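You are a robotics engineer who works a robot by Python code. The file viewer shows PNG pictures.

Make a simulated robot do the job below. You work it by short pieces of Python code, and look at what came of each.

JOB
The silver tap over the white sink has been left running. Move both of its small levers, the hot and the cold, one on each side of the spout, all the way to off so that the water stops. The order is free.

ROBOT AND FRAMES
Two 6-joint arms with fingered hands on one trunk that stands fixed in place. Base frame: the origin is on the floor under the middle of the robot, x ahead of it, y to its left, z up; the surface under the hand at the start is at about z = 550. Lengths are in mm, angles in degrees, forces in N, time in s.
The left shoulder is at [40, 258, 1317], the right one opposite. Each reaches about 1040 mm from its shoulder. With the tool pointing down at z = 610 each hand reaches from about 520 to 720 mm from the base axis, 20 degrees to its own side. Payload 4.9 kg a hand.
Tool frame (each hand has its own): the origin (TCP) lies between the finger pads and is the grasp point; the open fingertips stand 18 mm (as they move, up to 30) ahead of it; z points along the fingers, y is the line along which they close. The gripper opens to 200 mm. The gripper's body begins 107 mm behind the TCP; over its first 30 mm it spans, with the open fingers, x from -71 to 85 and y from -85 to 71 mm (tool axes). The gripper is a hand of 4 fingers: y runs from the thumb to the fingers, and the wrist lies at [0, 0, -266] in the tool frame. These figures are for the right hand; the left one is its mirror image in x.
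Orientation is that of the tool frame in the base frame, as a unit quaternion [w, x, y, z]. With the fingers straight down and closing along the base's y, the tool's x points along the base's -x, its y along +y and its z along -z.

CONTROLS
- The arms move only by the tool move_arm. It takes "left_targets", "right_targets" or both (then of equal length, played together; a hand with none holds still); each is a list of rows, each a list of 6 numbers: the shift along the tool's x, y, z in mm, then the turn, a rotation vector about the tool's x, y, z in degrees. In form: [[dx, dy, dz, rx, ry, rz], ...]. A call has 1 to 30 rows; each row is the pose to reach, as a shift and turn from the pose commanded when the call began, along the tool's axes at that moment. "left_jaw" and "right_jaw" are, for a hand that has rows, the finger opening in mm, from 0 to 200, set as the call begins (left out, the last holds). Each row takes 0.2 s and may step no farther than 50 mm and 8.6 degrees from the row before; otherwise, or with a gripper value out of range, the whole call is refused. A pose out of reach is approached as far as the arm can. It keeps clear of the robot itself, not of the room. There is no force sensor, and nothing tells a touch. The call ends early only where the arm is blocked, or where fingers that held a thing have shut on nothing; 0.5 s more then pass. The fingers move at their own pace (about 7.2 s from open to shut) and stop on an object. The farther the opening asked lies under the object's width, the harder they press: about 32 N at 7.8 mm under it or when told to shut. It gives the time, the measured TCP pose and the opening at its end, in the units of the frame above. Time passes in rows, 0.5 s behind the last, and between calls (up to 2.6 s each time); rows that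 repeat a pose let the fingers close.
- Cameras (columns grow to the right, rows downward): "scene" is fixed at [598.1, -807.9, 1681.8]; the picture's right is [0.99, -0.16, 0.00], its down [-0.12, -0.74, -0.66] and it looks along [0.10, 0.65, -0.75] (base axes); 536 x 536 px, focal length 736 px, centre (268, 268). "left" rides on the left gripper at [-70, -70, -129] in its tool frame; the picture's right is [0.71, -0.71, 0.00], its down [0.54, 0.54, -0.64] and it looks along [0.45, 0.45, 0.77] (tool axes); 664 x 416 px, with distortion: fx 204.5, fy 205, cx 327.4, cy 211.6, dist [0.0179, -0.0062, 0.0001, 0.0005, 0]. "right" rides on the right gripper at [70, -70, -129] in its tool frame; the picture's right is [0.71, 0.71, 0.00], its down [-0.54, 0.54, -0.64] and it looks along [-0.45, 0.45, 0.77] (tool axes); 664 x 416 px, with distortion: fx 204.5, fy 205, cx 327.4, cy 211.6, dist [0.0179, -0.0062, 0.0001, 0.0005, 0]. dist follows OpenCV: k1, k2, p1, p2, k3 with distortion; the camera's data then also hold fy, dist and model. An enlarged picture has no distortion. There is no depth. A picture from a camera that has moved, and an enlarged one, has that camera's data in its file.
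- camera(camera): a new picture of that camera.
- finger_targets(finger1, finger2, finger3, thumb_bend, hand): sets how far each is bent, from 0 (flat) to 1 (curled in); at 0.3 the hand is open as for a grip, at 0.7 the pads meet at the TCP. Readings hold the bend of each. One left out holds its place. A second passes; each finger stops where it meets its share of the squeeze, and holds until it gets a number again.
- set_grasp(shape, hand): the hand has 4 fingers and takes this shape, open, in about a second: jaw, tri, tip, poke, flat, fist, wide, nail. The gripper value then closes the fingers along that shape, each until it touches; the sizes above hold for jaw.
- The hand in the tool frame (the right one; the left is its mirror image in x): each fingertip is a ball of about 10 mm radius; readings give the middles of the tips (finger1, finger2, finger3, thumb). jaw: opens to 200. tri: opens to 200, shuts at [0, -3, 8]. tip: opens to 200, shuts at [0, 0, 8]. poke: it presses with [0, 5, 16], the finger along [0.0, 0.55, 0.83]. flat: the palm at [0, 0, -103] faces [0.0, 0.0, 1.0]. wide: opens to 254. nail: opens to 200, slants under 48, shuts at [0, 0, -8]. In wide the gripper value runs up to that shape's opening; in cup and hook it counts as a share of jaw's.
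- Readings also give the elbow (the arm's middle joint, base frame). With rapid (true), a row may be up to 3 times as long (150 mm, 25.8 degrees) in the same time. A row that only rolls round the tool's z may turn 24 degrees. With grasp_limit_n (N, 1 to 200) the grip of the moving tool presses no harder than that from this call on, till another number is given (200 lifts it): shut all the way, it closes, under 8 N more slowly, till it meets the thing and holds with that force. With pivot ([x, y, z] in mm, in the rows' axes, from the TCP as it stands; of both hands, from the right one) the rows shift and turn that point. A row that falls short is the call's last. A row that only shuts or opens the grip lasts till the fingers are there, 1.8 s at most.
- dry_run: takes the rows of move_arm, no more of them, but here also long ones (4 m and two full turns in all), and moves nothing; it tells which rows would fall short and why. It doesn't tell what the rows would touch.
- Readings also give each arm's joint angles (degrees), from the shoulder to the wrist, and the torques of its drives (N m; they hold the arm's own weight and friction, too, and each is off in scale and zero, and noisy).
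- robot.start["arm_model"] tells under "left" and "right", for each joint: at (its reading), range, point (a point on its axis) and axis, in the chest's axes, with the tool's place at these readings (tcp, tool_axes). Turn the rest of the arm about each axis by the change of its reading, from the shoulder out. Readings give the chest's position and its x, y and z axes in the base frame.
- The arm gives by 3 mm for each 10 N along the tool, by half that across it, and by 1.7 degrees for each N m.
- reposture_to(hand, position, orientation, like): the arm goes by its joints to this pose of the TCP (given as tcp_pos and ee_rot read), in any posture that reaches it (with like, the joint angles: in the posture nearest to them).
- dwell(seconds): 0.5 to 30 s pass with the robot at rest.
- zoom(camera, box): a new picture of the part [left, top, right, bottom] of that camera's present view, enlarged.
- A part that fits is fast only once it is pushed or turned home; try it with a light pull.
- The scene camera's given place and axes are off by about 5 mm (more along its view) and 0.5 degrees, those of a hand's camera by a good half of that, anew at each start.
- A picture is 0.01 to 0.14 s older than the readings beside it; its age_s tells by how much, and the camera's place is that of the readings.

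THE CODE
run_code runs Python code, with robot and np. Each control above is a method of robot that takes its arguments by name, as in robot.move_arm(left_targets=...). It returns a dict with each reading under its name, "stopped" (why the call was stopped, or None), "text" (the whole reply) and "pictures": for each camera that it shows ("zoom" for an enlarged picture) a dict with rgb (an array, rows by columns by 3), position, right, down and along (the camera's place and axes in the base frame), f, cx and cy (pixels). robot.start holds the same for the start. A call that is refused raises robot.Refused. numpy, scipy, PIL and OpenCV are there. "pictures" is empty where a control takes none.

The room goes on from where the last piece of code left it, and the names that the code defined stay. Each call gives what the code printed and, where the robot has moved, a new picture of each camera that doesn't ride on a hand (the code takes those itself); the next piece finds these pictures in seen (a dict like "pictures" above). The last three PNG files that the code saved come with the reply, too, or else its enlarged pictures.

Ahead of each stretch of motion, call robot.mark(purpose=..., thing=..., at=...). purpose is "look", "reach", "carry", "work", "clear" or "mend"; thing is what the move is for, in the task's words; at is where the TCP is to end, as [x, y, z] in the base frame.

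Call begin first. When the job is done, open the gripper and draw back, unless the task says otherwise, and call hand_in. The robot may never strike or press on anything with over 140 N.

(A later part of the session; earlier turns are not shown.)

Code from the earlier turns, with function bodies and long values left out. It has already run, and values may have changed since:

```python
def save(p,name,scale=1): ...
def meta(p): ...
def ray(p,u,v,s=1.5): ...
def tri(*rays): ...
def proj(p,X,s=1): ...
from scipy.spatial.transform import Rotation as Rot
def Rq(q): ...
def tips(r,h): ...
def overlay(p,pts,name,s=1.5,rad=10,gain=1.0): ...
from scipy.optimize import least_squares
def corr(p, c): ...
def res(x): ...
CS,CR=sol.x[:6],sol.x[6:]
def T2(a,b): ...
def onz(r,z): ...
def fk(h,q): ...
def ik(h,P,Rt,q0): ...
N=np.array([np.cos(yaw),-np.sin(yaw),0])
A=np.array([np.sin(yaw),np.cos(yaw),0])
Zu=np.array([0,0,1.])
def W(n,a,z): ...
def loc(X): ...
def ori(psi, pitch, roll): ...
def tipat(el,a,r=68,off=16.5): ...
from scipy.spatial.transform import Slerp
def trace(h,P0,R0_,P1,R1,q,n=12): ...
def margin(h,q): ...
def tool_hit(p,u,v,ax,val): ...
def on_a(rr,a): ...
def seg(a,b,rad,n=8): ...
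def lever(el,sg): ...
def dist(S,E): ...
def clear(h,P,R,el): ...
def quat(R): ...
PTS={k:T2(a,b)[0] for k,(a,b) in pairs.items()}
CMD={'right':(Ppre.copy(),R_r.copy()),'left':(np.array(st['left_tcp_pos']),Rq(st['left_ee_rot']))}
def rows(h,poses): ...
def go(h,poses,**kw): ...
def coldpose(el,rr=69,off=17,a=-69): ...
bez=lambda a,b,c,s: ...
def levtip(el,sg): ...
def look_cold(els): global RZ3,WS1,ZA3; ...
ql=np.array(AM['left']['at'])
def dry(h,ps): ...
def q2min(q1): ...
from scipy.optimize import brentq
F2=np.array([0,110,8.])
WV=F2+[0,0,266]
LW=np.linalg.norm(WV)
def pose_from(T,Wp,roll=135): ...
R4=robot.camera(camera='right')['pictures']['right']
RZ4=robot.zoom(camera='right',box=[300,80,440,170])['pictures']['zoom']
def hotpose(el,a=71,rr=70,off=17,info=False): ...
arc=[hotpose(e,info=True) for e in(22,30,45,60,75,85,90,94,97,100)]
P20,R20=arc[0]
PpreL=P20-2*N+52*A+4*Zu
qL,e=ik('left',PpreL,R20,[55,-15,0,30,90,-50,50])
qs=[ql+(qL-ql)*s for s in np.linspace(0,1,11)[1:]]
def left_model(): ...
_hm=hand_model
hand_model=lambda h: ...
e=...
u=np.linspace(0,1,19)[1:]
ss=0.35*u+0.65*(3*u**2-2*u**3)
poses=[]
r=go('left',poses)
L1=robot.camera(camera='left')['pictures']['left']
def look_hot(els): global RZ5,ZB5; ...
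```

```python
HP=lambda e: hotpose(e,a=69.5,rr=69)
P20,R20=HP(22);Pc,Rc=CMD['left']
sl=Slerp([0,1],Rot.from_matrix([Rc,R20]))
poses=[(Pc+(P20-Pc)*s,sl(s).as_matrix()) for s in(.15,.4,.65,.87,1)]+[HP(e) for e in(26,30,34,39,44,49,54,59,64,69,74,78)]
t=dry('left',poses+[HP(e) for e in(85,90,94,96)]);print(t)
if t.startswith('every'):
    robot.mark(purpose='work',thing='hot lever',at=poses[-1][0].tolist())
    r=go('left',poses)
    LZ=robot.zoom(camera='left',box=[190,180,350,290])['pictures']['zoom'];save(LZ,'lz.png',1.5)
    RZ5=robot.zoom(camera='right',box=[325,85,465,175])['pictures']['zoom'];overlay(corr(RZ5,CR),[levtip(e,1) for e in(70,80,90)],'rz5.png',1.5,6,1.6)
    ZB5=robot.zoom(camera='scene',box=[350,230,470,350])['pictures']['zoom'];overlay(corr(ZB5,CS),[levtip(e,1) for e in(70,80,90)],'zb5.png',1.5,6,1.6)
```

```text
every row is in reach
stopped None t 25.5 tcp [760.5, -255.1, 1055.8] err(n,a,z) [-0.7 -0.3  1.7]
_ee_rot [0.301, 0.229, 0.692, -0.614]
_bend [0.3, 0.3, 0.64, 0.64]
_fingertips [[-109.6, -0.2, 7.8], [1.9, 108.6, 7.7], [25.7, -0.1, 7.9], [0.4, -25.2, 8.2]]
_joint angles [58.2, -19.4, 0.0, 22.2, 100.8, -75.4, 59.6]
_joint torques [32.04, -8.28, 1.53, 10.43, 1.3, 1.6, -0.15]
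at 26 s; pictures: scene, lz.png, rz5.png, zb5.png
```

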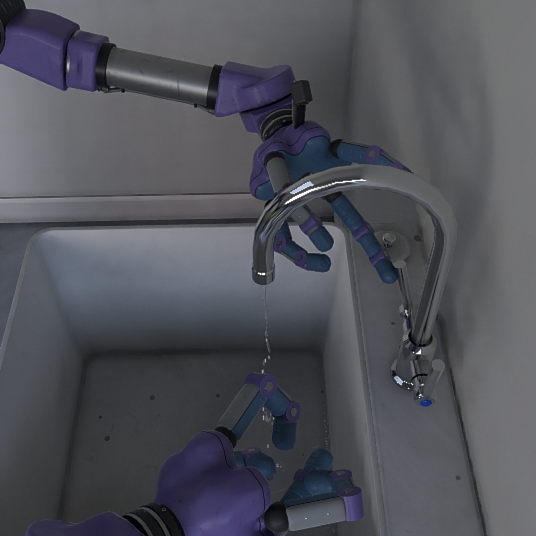

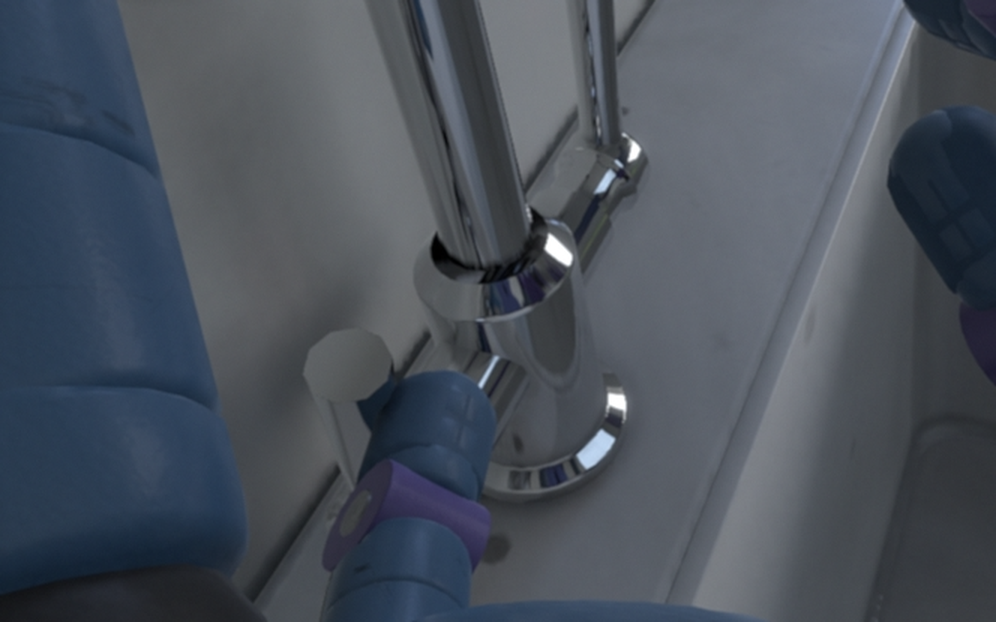

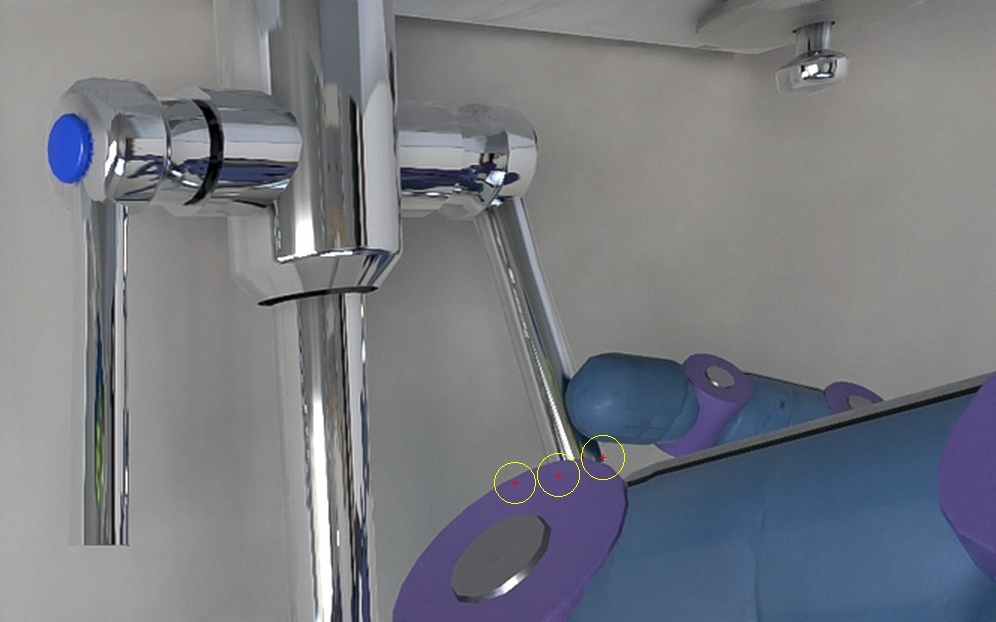

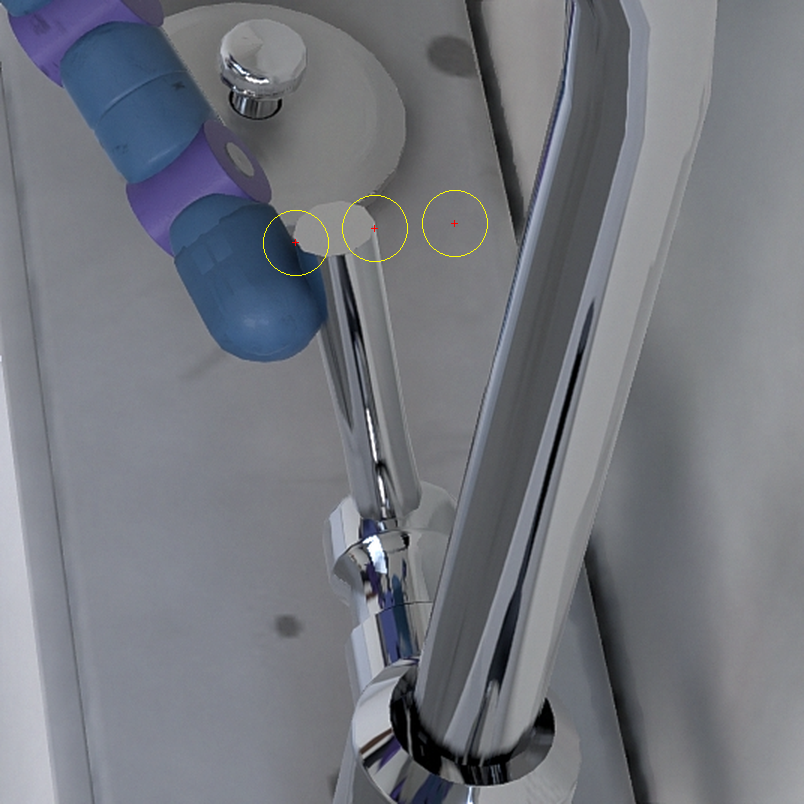

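```python
poses=[hotpose(e,a=a,rr=68.5) for e,a in((82,69.7),(86,70),(90,70.3),(93,70.5),(95.5,70.7),(97.5,71))]
t=dry('left',poses);print(t)
if t.startswith('every'):
    robot.mark(purpose='work',thing='hot lever',at=poses[-1][0].tolist())
    r=go('left',poses)
    LZ=robot.zoom(camera='left',box=[190,180,350,290])['pictures']['zoom'];save(LZ,'lz.png',1.5)
    RZ5=robot.zoom(camera='right',box=[325,85,465,175])['pictures']['zoom'];overlay(corr(RZ5,CR),[levtip(e,1) for e in(80,90)],'rz5.png',1.5,6,1.6)
    ZB5=robot.zoom(camera='scene',box=[350,230,470,350])['pictures']['zoom'];overlay(corr(ZB5,CS),[levtip(e,1) for e in(80,90)],'zb5.png',1.5,6,1.6)
```

```text
every row is in reach
stopped None t 30.6 tcp [783.6, -264.7, 1059.4] err(n,a,z) [-1.8 -0.3 -0.9]
_ee_rot [0.329, 0.194, 0.704, -0.598]
_bend [0.3, 0.32, 0.64, 0.64]
_fingertips [[-109.6, -0.2, 7.8], [5.4, 102.8, 10.1], [25.7, -0.1, 7.9], [0.4, -25.2, 8.2]]
_joint angles [59.5, -20.5, 0.0, 20.4, 98.8, -66.8, 56.5]
_joint torques [32.77, -6.75, 1.54, 11.48, 1.25, 2.02, -0.49]
at 31 s; pictures: scene, lz.png, rz5.png, zb5.png
```

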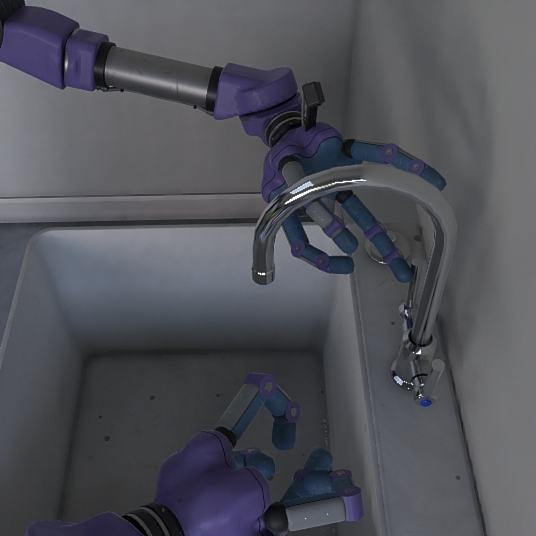

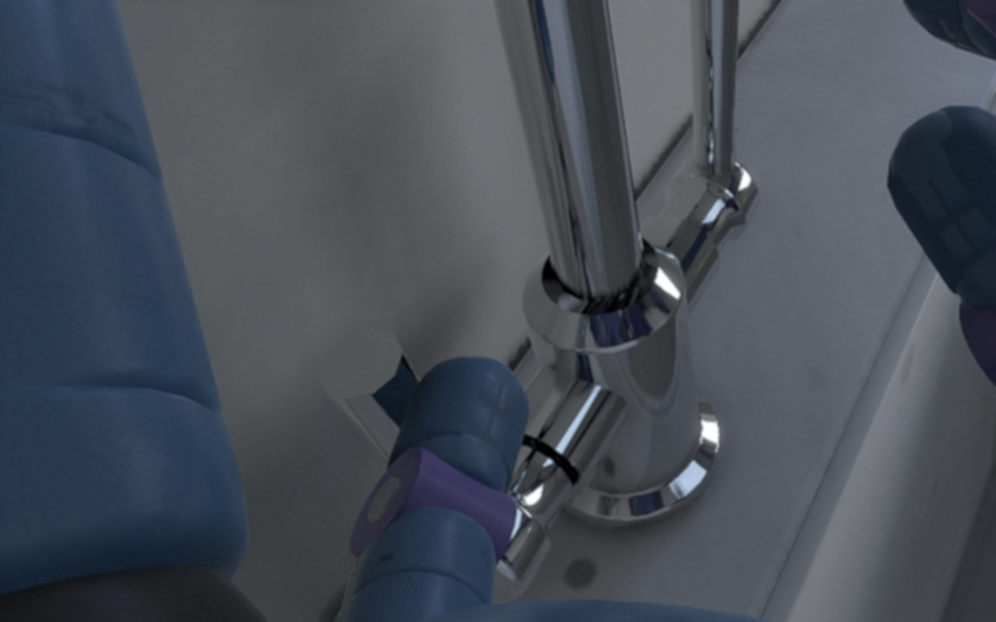

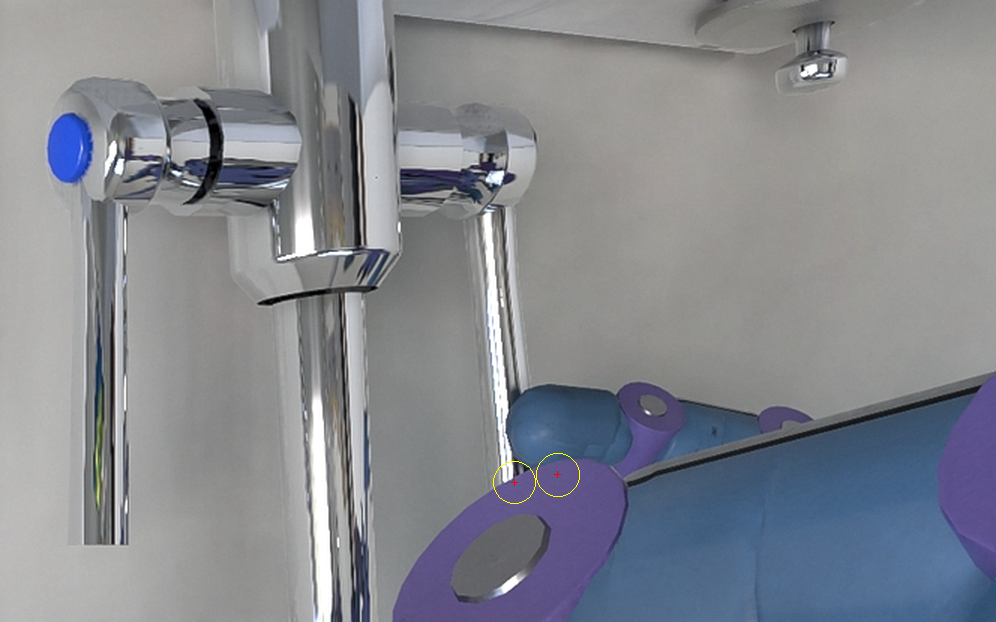

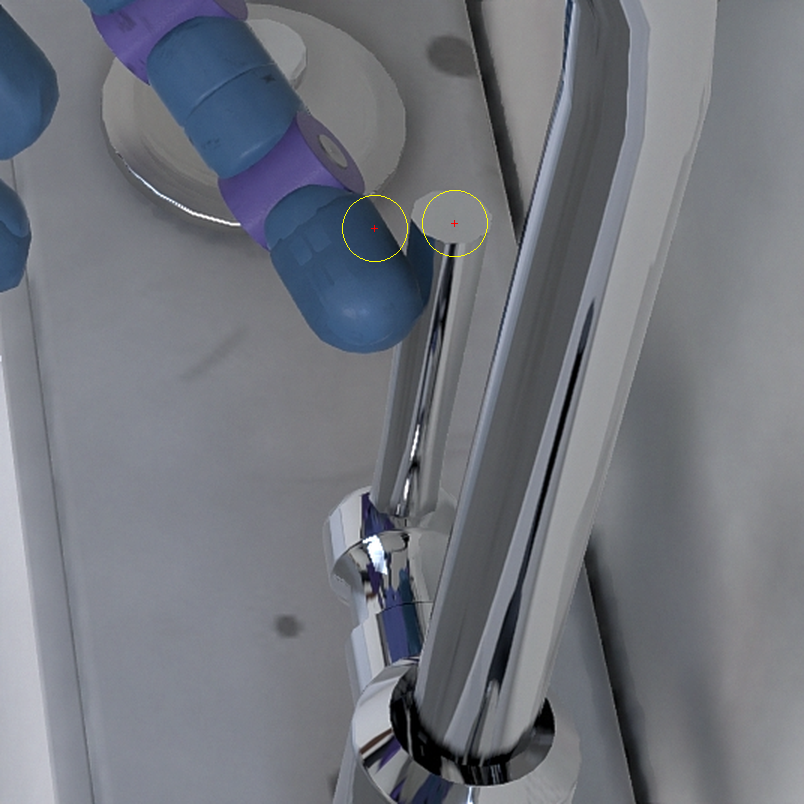

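```python
Pe,Re=CMD['left'];Pb=Pe-70*N+140*A+20*Zu
poses=[(bez(Pe,Pe-45*N+40*A+5*Zu,Pb,s),Re) for s in(.06,.17,.32,.5,.68,.83,.94,1)]
t=dry('left',poses);print(t,np.min([clear('left',P,R,90) for P,R in poses[1:]],0))
if t.startswith('every'):
    robot.mark(purpose='clear',thing='hot lever',at=Pb.tolist())
    r=go('left',poses,left_jaw=200)
    robot.mark(purpose='clear',thing='cold lever',at=CMD['right'][0].tolist())
    r=robot.set_grasp(shape='jaw',hand='right');print(r['text'])
    ZF=robot.zoom(camera='scene',box=[330,240,500,410])['pictures']['zoom'];overlay(corr(ZF,CS),[levtip(90,1),levtip(90,-1)],'zf.png',1.5,6,1.6)
    RF=robot.zoom(camera='right',box=[310,80,450,180])['pictures']['zoom'];overlay(corr(RF,CR),[levtip(90,1),levtip(90,-1)],'rf.png',1.5,6,1.6)
    WF=robot.zoom(camera='scene',box=[220,255,310,345])['pictures']['zoom'];save(WF,'wf.png')
```

```text
left hand would fall short: row 1, 2, 3, 4, 5, 6, 7, 8 (row 1: the arm would meet the robot's body; short by 6.0 mm and 0.0 degrees; another posture of the arm reaches the last pose) [ 60.5  110.4   52.91  75.16 109.08   7.88]
at 31 s; pictures: scene
```

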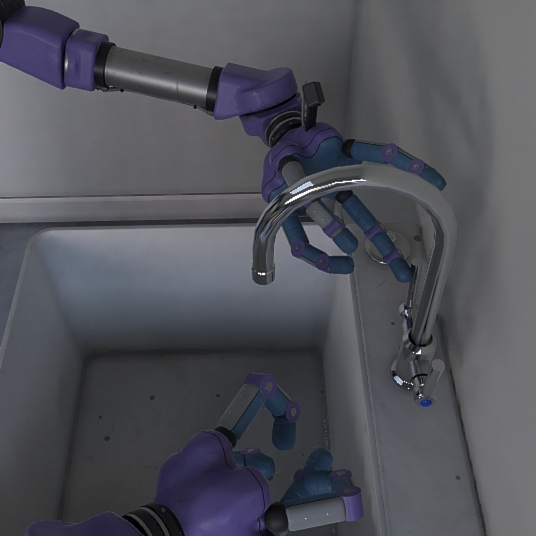

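```python
qe,e=ik('left',Pe,Re,r['left_joint angles']);qb=np.array([56,-10,0,34,101,-88,62.])
poses=[]
for s in(.05,.14,.27,.42,.58,.73,.86,.95,1):
    p,R,_=fk('left',qe+(qb-qe)*s);poses.append((p,Rot.from_matrix(R).as_matrix()))
cl=np.min([clear('left',P,R,90) for P,R in poses[1:]],0)
t=dry('left',poses);print(t,cl,[loc(P+R@F2) for P,R in poses],loc(poses[-1][0]))
if t.startswith('every') and cl.min()>3:
    robot.mark(purpose='clear',thing='hot lever',at=poses[-1][0].tolist())
    r=go('left',poses,left_jaw=200)
    robot.mark(purpose='clear',thing='cold lever',at=CMD['right'][0].tolist())
    r=robot.set_grasp(shape='jaw',hand='right');print(r['text'])
    ZF=robot.zoom(camera='scene',box=[330,240,500,410])['pictures']['zoom'];overlay(corr(ZF,CS),[levtip(90,1),levtip(90,-1)],'zf.png',1.5,6,1.6)
    RF=robot.zoom(camera='right',box=[310,80,450,180])['pictures']['zoom'];overlay(corr(RF,CR),[levtip(90,1),levtip(90,-1)],'rf.png',1.5,6,1.6)
    WF=robot.zoom(camera='scene',box=[220,255,310,345])['pictures']['zoom'];save(WF,'wf.png')
```

```text
every row is in reach [ 43.8  113.9   54.06  87.09 104.8   -1.74] [array([-6.8, 77.6, 72.1]), array([-5.1, 89.7, 75.5]), array([ -3.3, 107.3,  79.9]), array([ -2.3, 127.9,  84.4]), array([ -2.3, 150.1,  88.5]), array([ -3.3, 171.1,  91.6]), array([ -4.9, 189.4,  93.8]), array([ -6.4, 202.2,  95. ]), array([ -7.4, 209.3,  95.6])] [-94.9 181.2 156.5]
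at 31 s; pictures: scene
```

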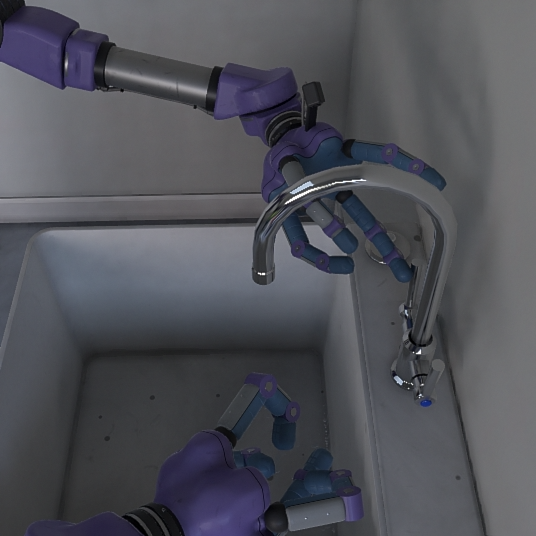

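```python
qm,e=ik('left',*hotpose(72,a=92,rr=76),qe)
qb,e=ik('left',Pe-75*N+150*A+15*Zu,hotpose(80)[1],qm);print(qe,qm,qb,e)
poses=[]
for s in(.07,.17,.3,.44,.58,.72,.85,.95,1):
    p,R,_=fk('left',bez(qe,qm,qb,s));poses.append((p,Rot.from_matrix(R).as_matrix()))
cl=np.min([clear('left',P,R,90) for P,R in poses[2:]],0)
t=dry('left',poses);print(t,cl,[loc(P+R@F2) for P,R in poses],loc(poses[-1][0]))
if t.startswith('every') and cl.min()>3:
    robot.mark(purpose='clear',thing='hot lever',at=poses[-1][0].tolist())
    r=go('left',poses,left_jaw=200)
    robot.mark(purpose='clear',thing='cold lever',at=CMD['right'][0].tolist())
    r=robot.set_grasp(shape='jaw',hand='right');print(r['text'])
    ZF=robot.zoom(camera='scene',box=[330,240,500,410])['pictures']['zoom'];overlay(corr(ZF,CS),[levtip(90,1),levtip(90,-1)],'zf.png',1.5,6,1.6)
    RF=robot.zoom(camera='right',box=[310,80,450,180])['pictures']['zoom'];overlay(corr(RF,CR),[levtip(90,1),levtip(90,-1)],'rf.png',1.5,6,1.6)
    WF=robot.zoom(camera='scene',box=[220,255,310,345])['pictures']['zoom'];save(WF,'wf.png')
```

```text
[ 60.44 -20.38   0.    18.51 100.1  -66.68  54.34] [ 58.12 -16.79   0.    21.86 106.56 -82.18  59.66] [ 39.87  -9.55   0.    59.35 104.97 -92.7   83.11] 7.711320166835825e-13
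every row is in reach [ 61.2  109.8   54.61  80.96 100.37  10.27] [array([-11.7,  73.9,  70. ]), array([-16.6,  80. ,  70.6]), array([-22.2,  91.3,  72.3]), array([-28.3, 107.7,  74.7]), array([-35.6, 128.5,  77.4]), array([-45.6, 153.5,  79.9]), array([-58.7, 180. ,  82.2]), array([-72.4, 202.1,  84.1]), array([-80.6, 213.5,  85.2])] [-156.   194.2  163.3]
stopped None t 32.8 tcp [733.5, -103.2, 1077.1] err(n,a,z) [-1.5  1.4  1.8]
_ee_rot [0.309, 0.229, 0.689, -0.615]
_bend [0.3, 0.3, 0.3, 0.3]
_fingertips [[-109.6, -0.2, 7.8], [0.3, 110.9, 8.6], [111.2, 0.4, 7.7], [-0.3, -109.4, 8.3]]
_joint angles [39.5, -9.7, 0.0, 60.2, 104.6, -92.7, 83.7]
_joint torques [28.73, -6.59, 1.54, 9.2, 1.39, 1.69, 0.03]
t: 33.7
left_tcp_pos: [733.8, -103.4, 1077.3]
left_ee_rot: [0.308, 0.23, 0.688, -0.616]
left_grip_width: 199.8
left_shape: jaw
left_bend: [0.3, 0.3, 0.3, 0.3]
left_fingertips: [[-109.6, -0.2, 7.8], [0.3, 110.9, 8.6], [111.2, 0.4, 7.7], [-0.3, -109.4, 8.3]]
left_joint angles: [39.7, -9.6, 0.0, 59.9, 104.9, -92.8, 83.5]
left_joint torques: [28.47, -6.72, 1.32, 9.45, 1.28, 1.84, 0.09]
left_elbow: [300.7, 195.9, 1058.4]
right_tcp_pos: [689.0, -495.7, 1016.2]
right_ee_rot: [0.413, 0.166, 0.823, 0.353]
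right_grip_width: 187.9
right_shape: jaw
right_bend: [0.32, 0.32, 0.32, 0.32]
right_fingertips: [[104.4, -0.1, 9.2], [-0.1, 104.7, 9.6], [-104.2, 0.1, 9.2], [-0.2, -109.0, 9.2]]
right_joint angles: [2.1, 59.6, 0.0, 89.1, -85.8, 45.1, 77.9]
right_joint torques: [15.29, 18.87, 0.41, 6.3, 1.11, -0.66, -0.21]
right_elbow: [79.8, -578.6, 1129.9]
chest position: [-0.3, -0.4, 1316.7]
chest axes: [[1.0, 0.0, 0.0], [0.0, 1.0, 0.0], [0.0, 0.0, 1.0]]
at 34 s; pictures: scene, zf.png, rf.png, wf.png
```

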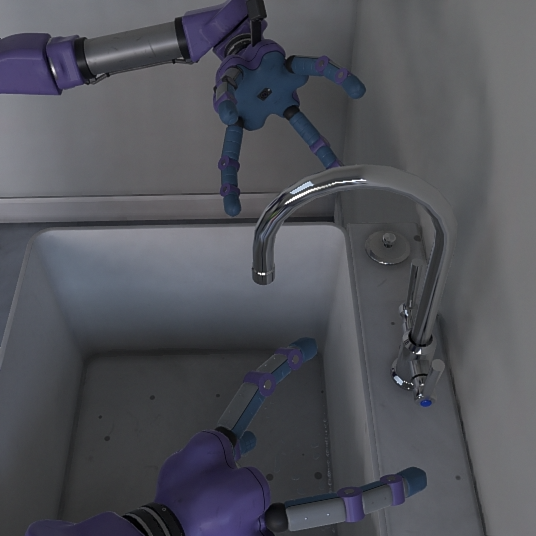

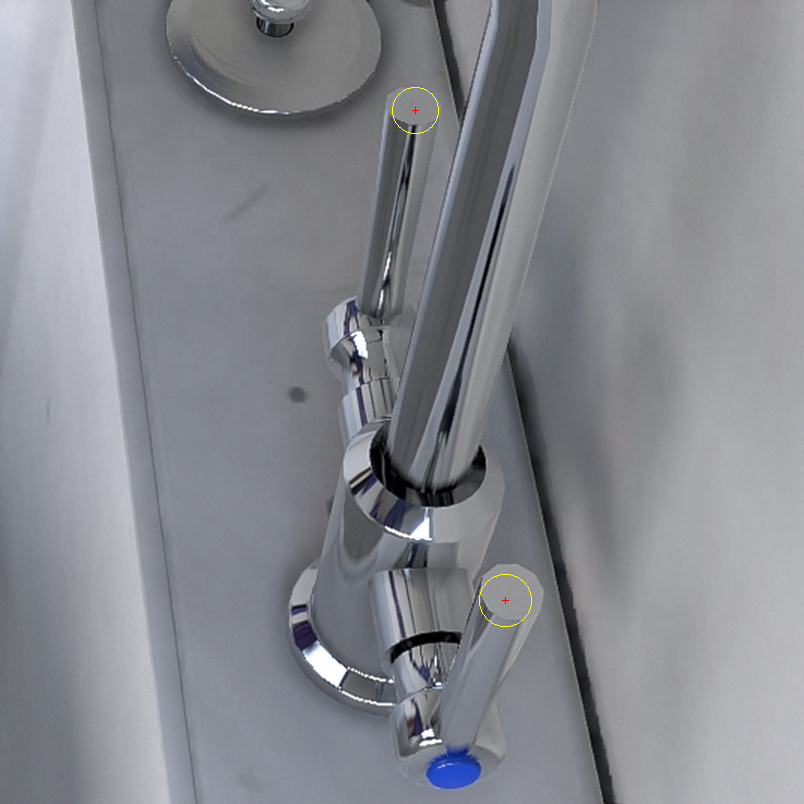

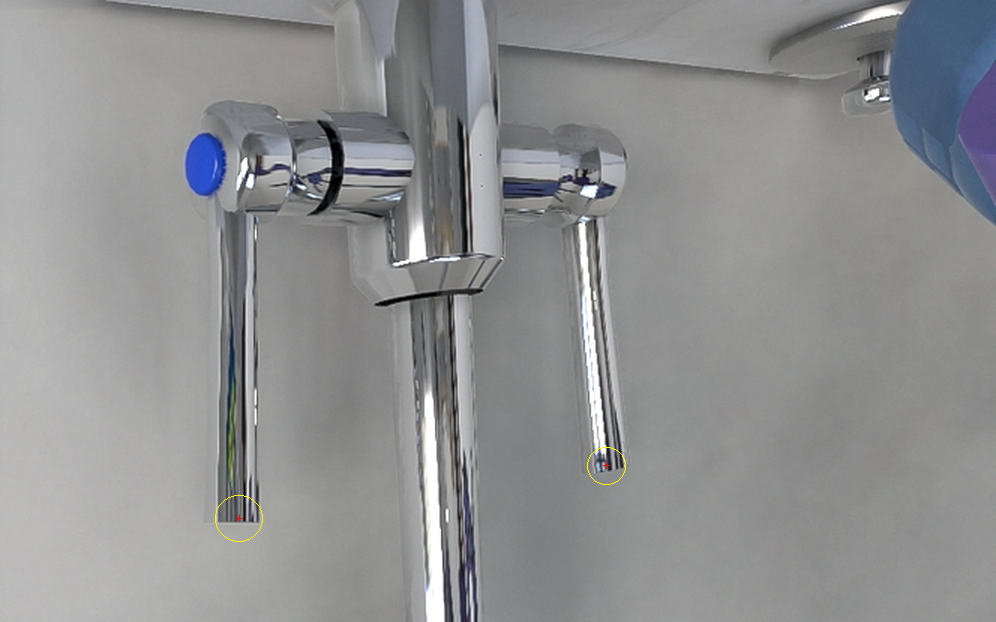

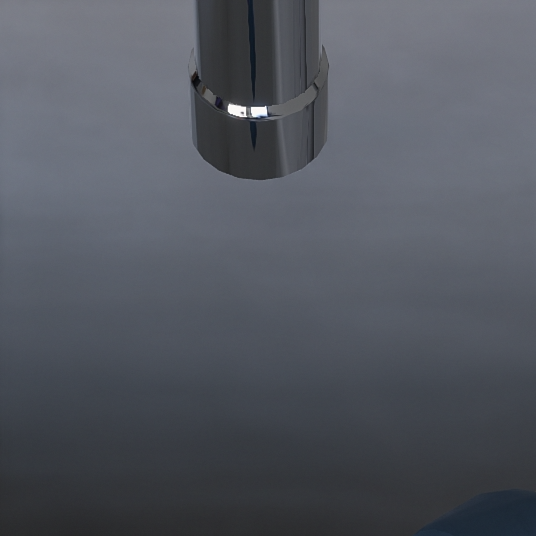

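Request:
hand_in()

```text
Handed in.
```

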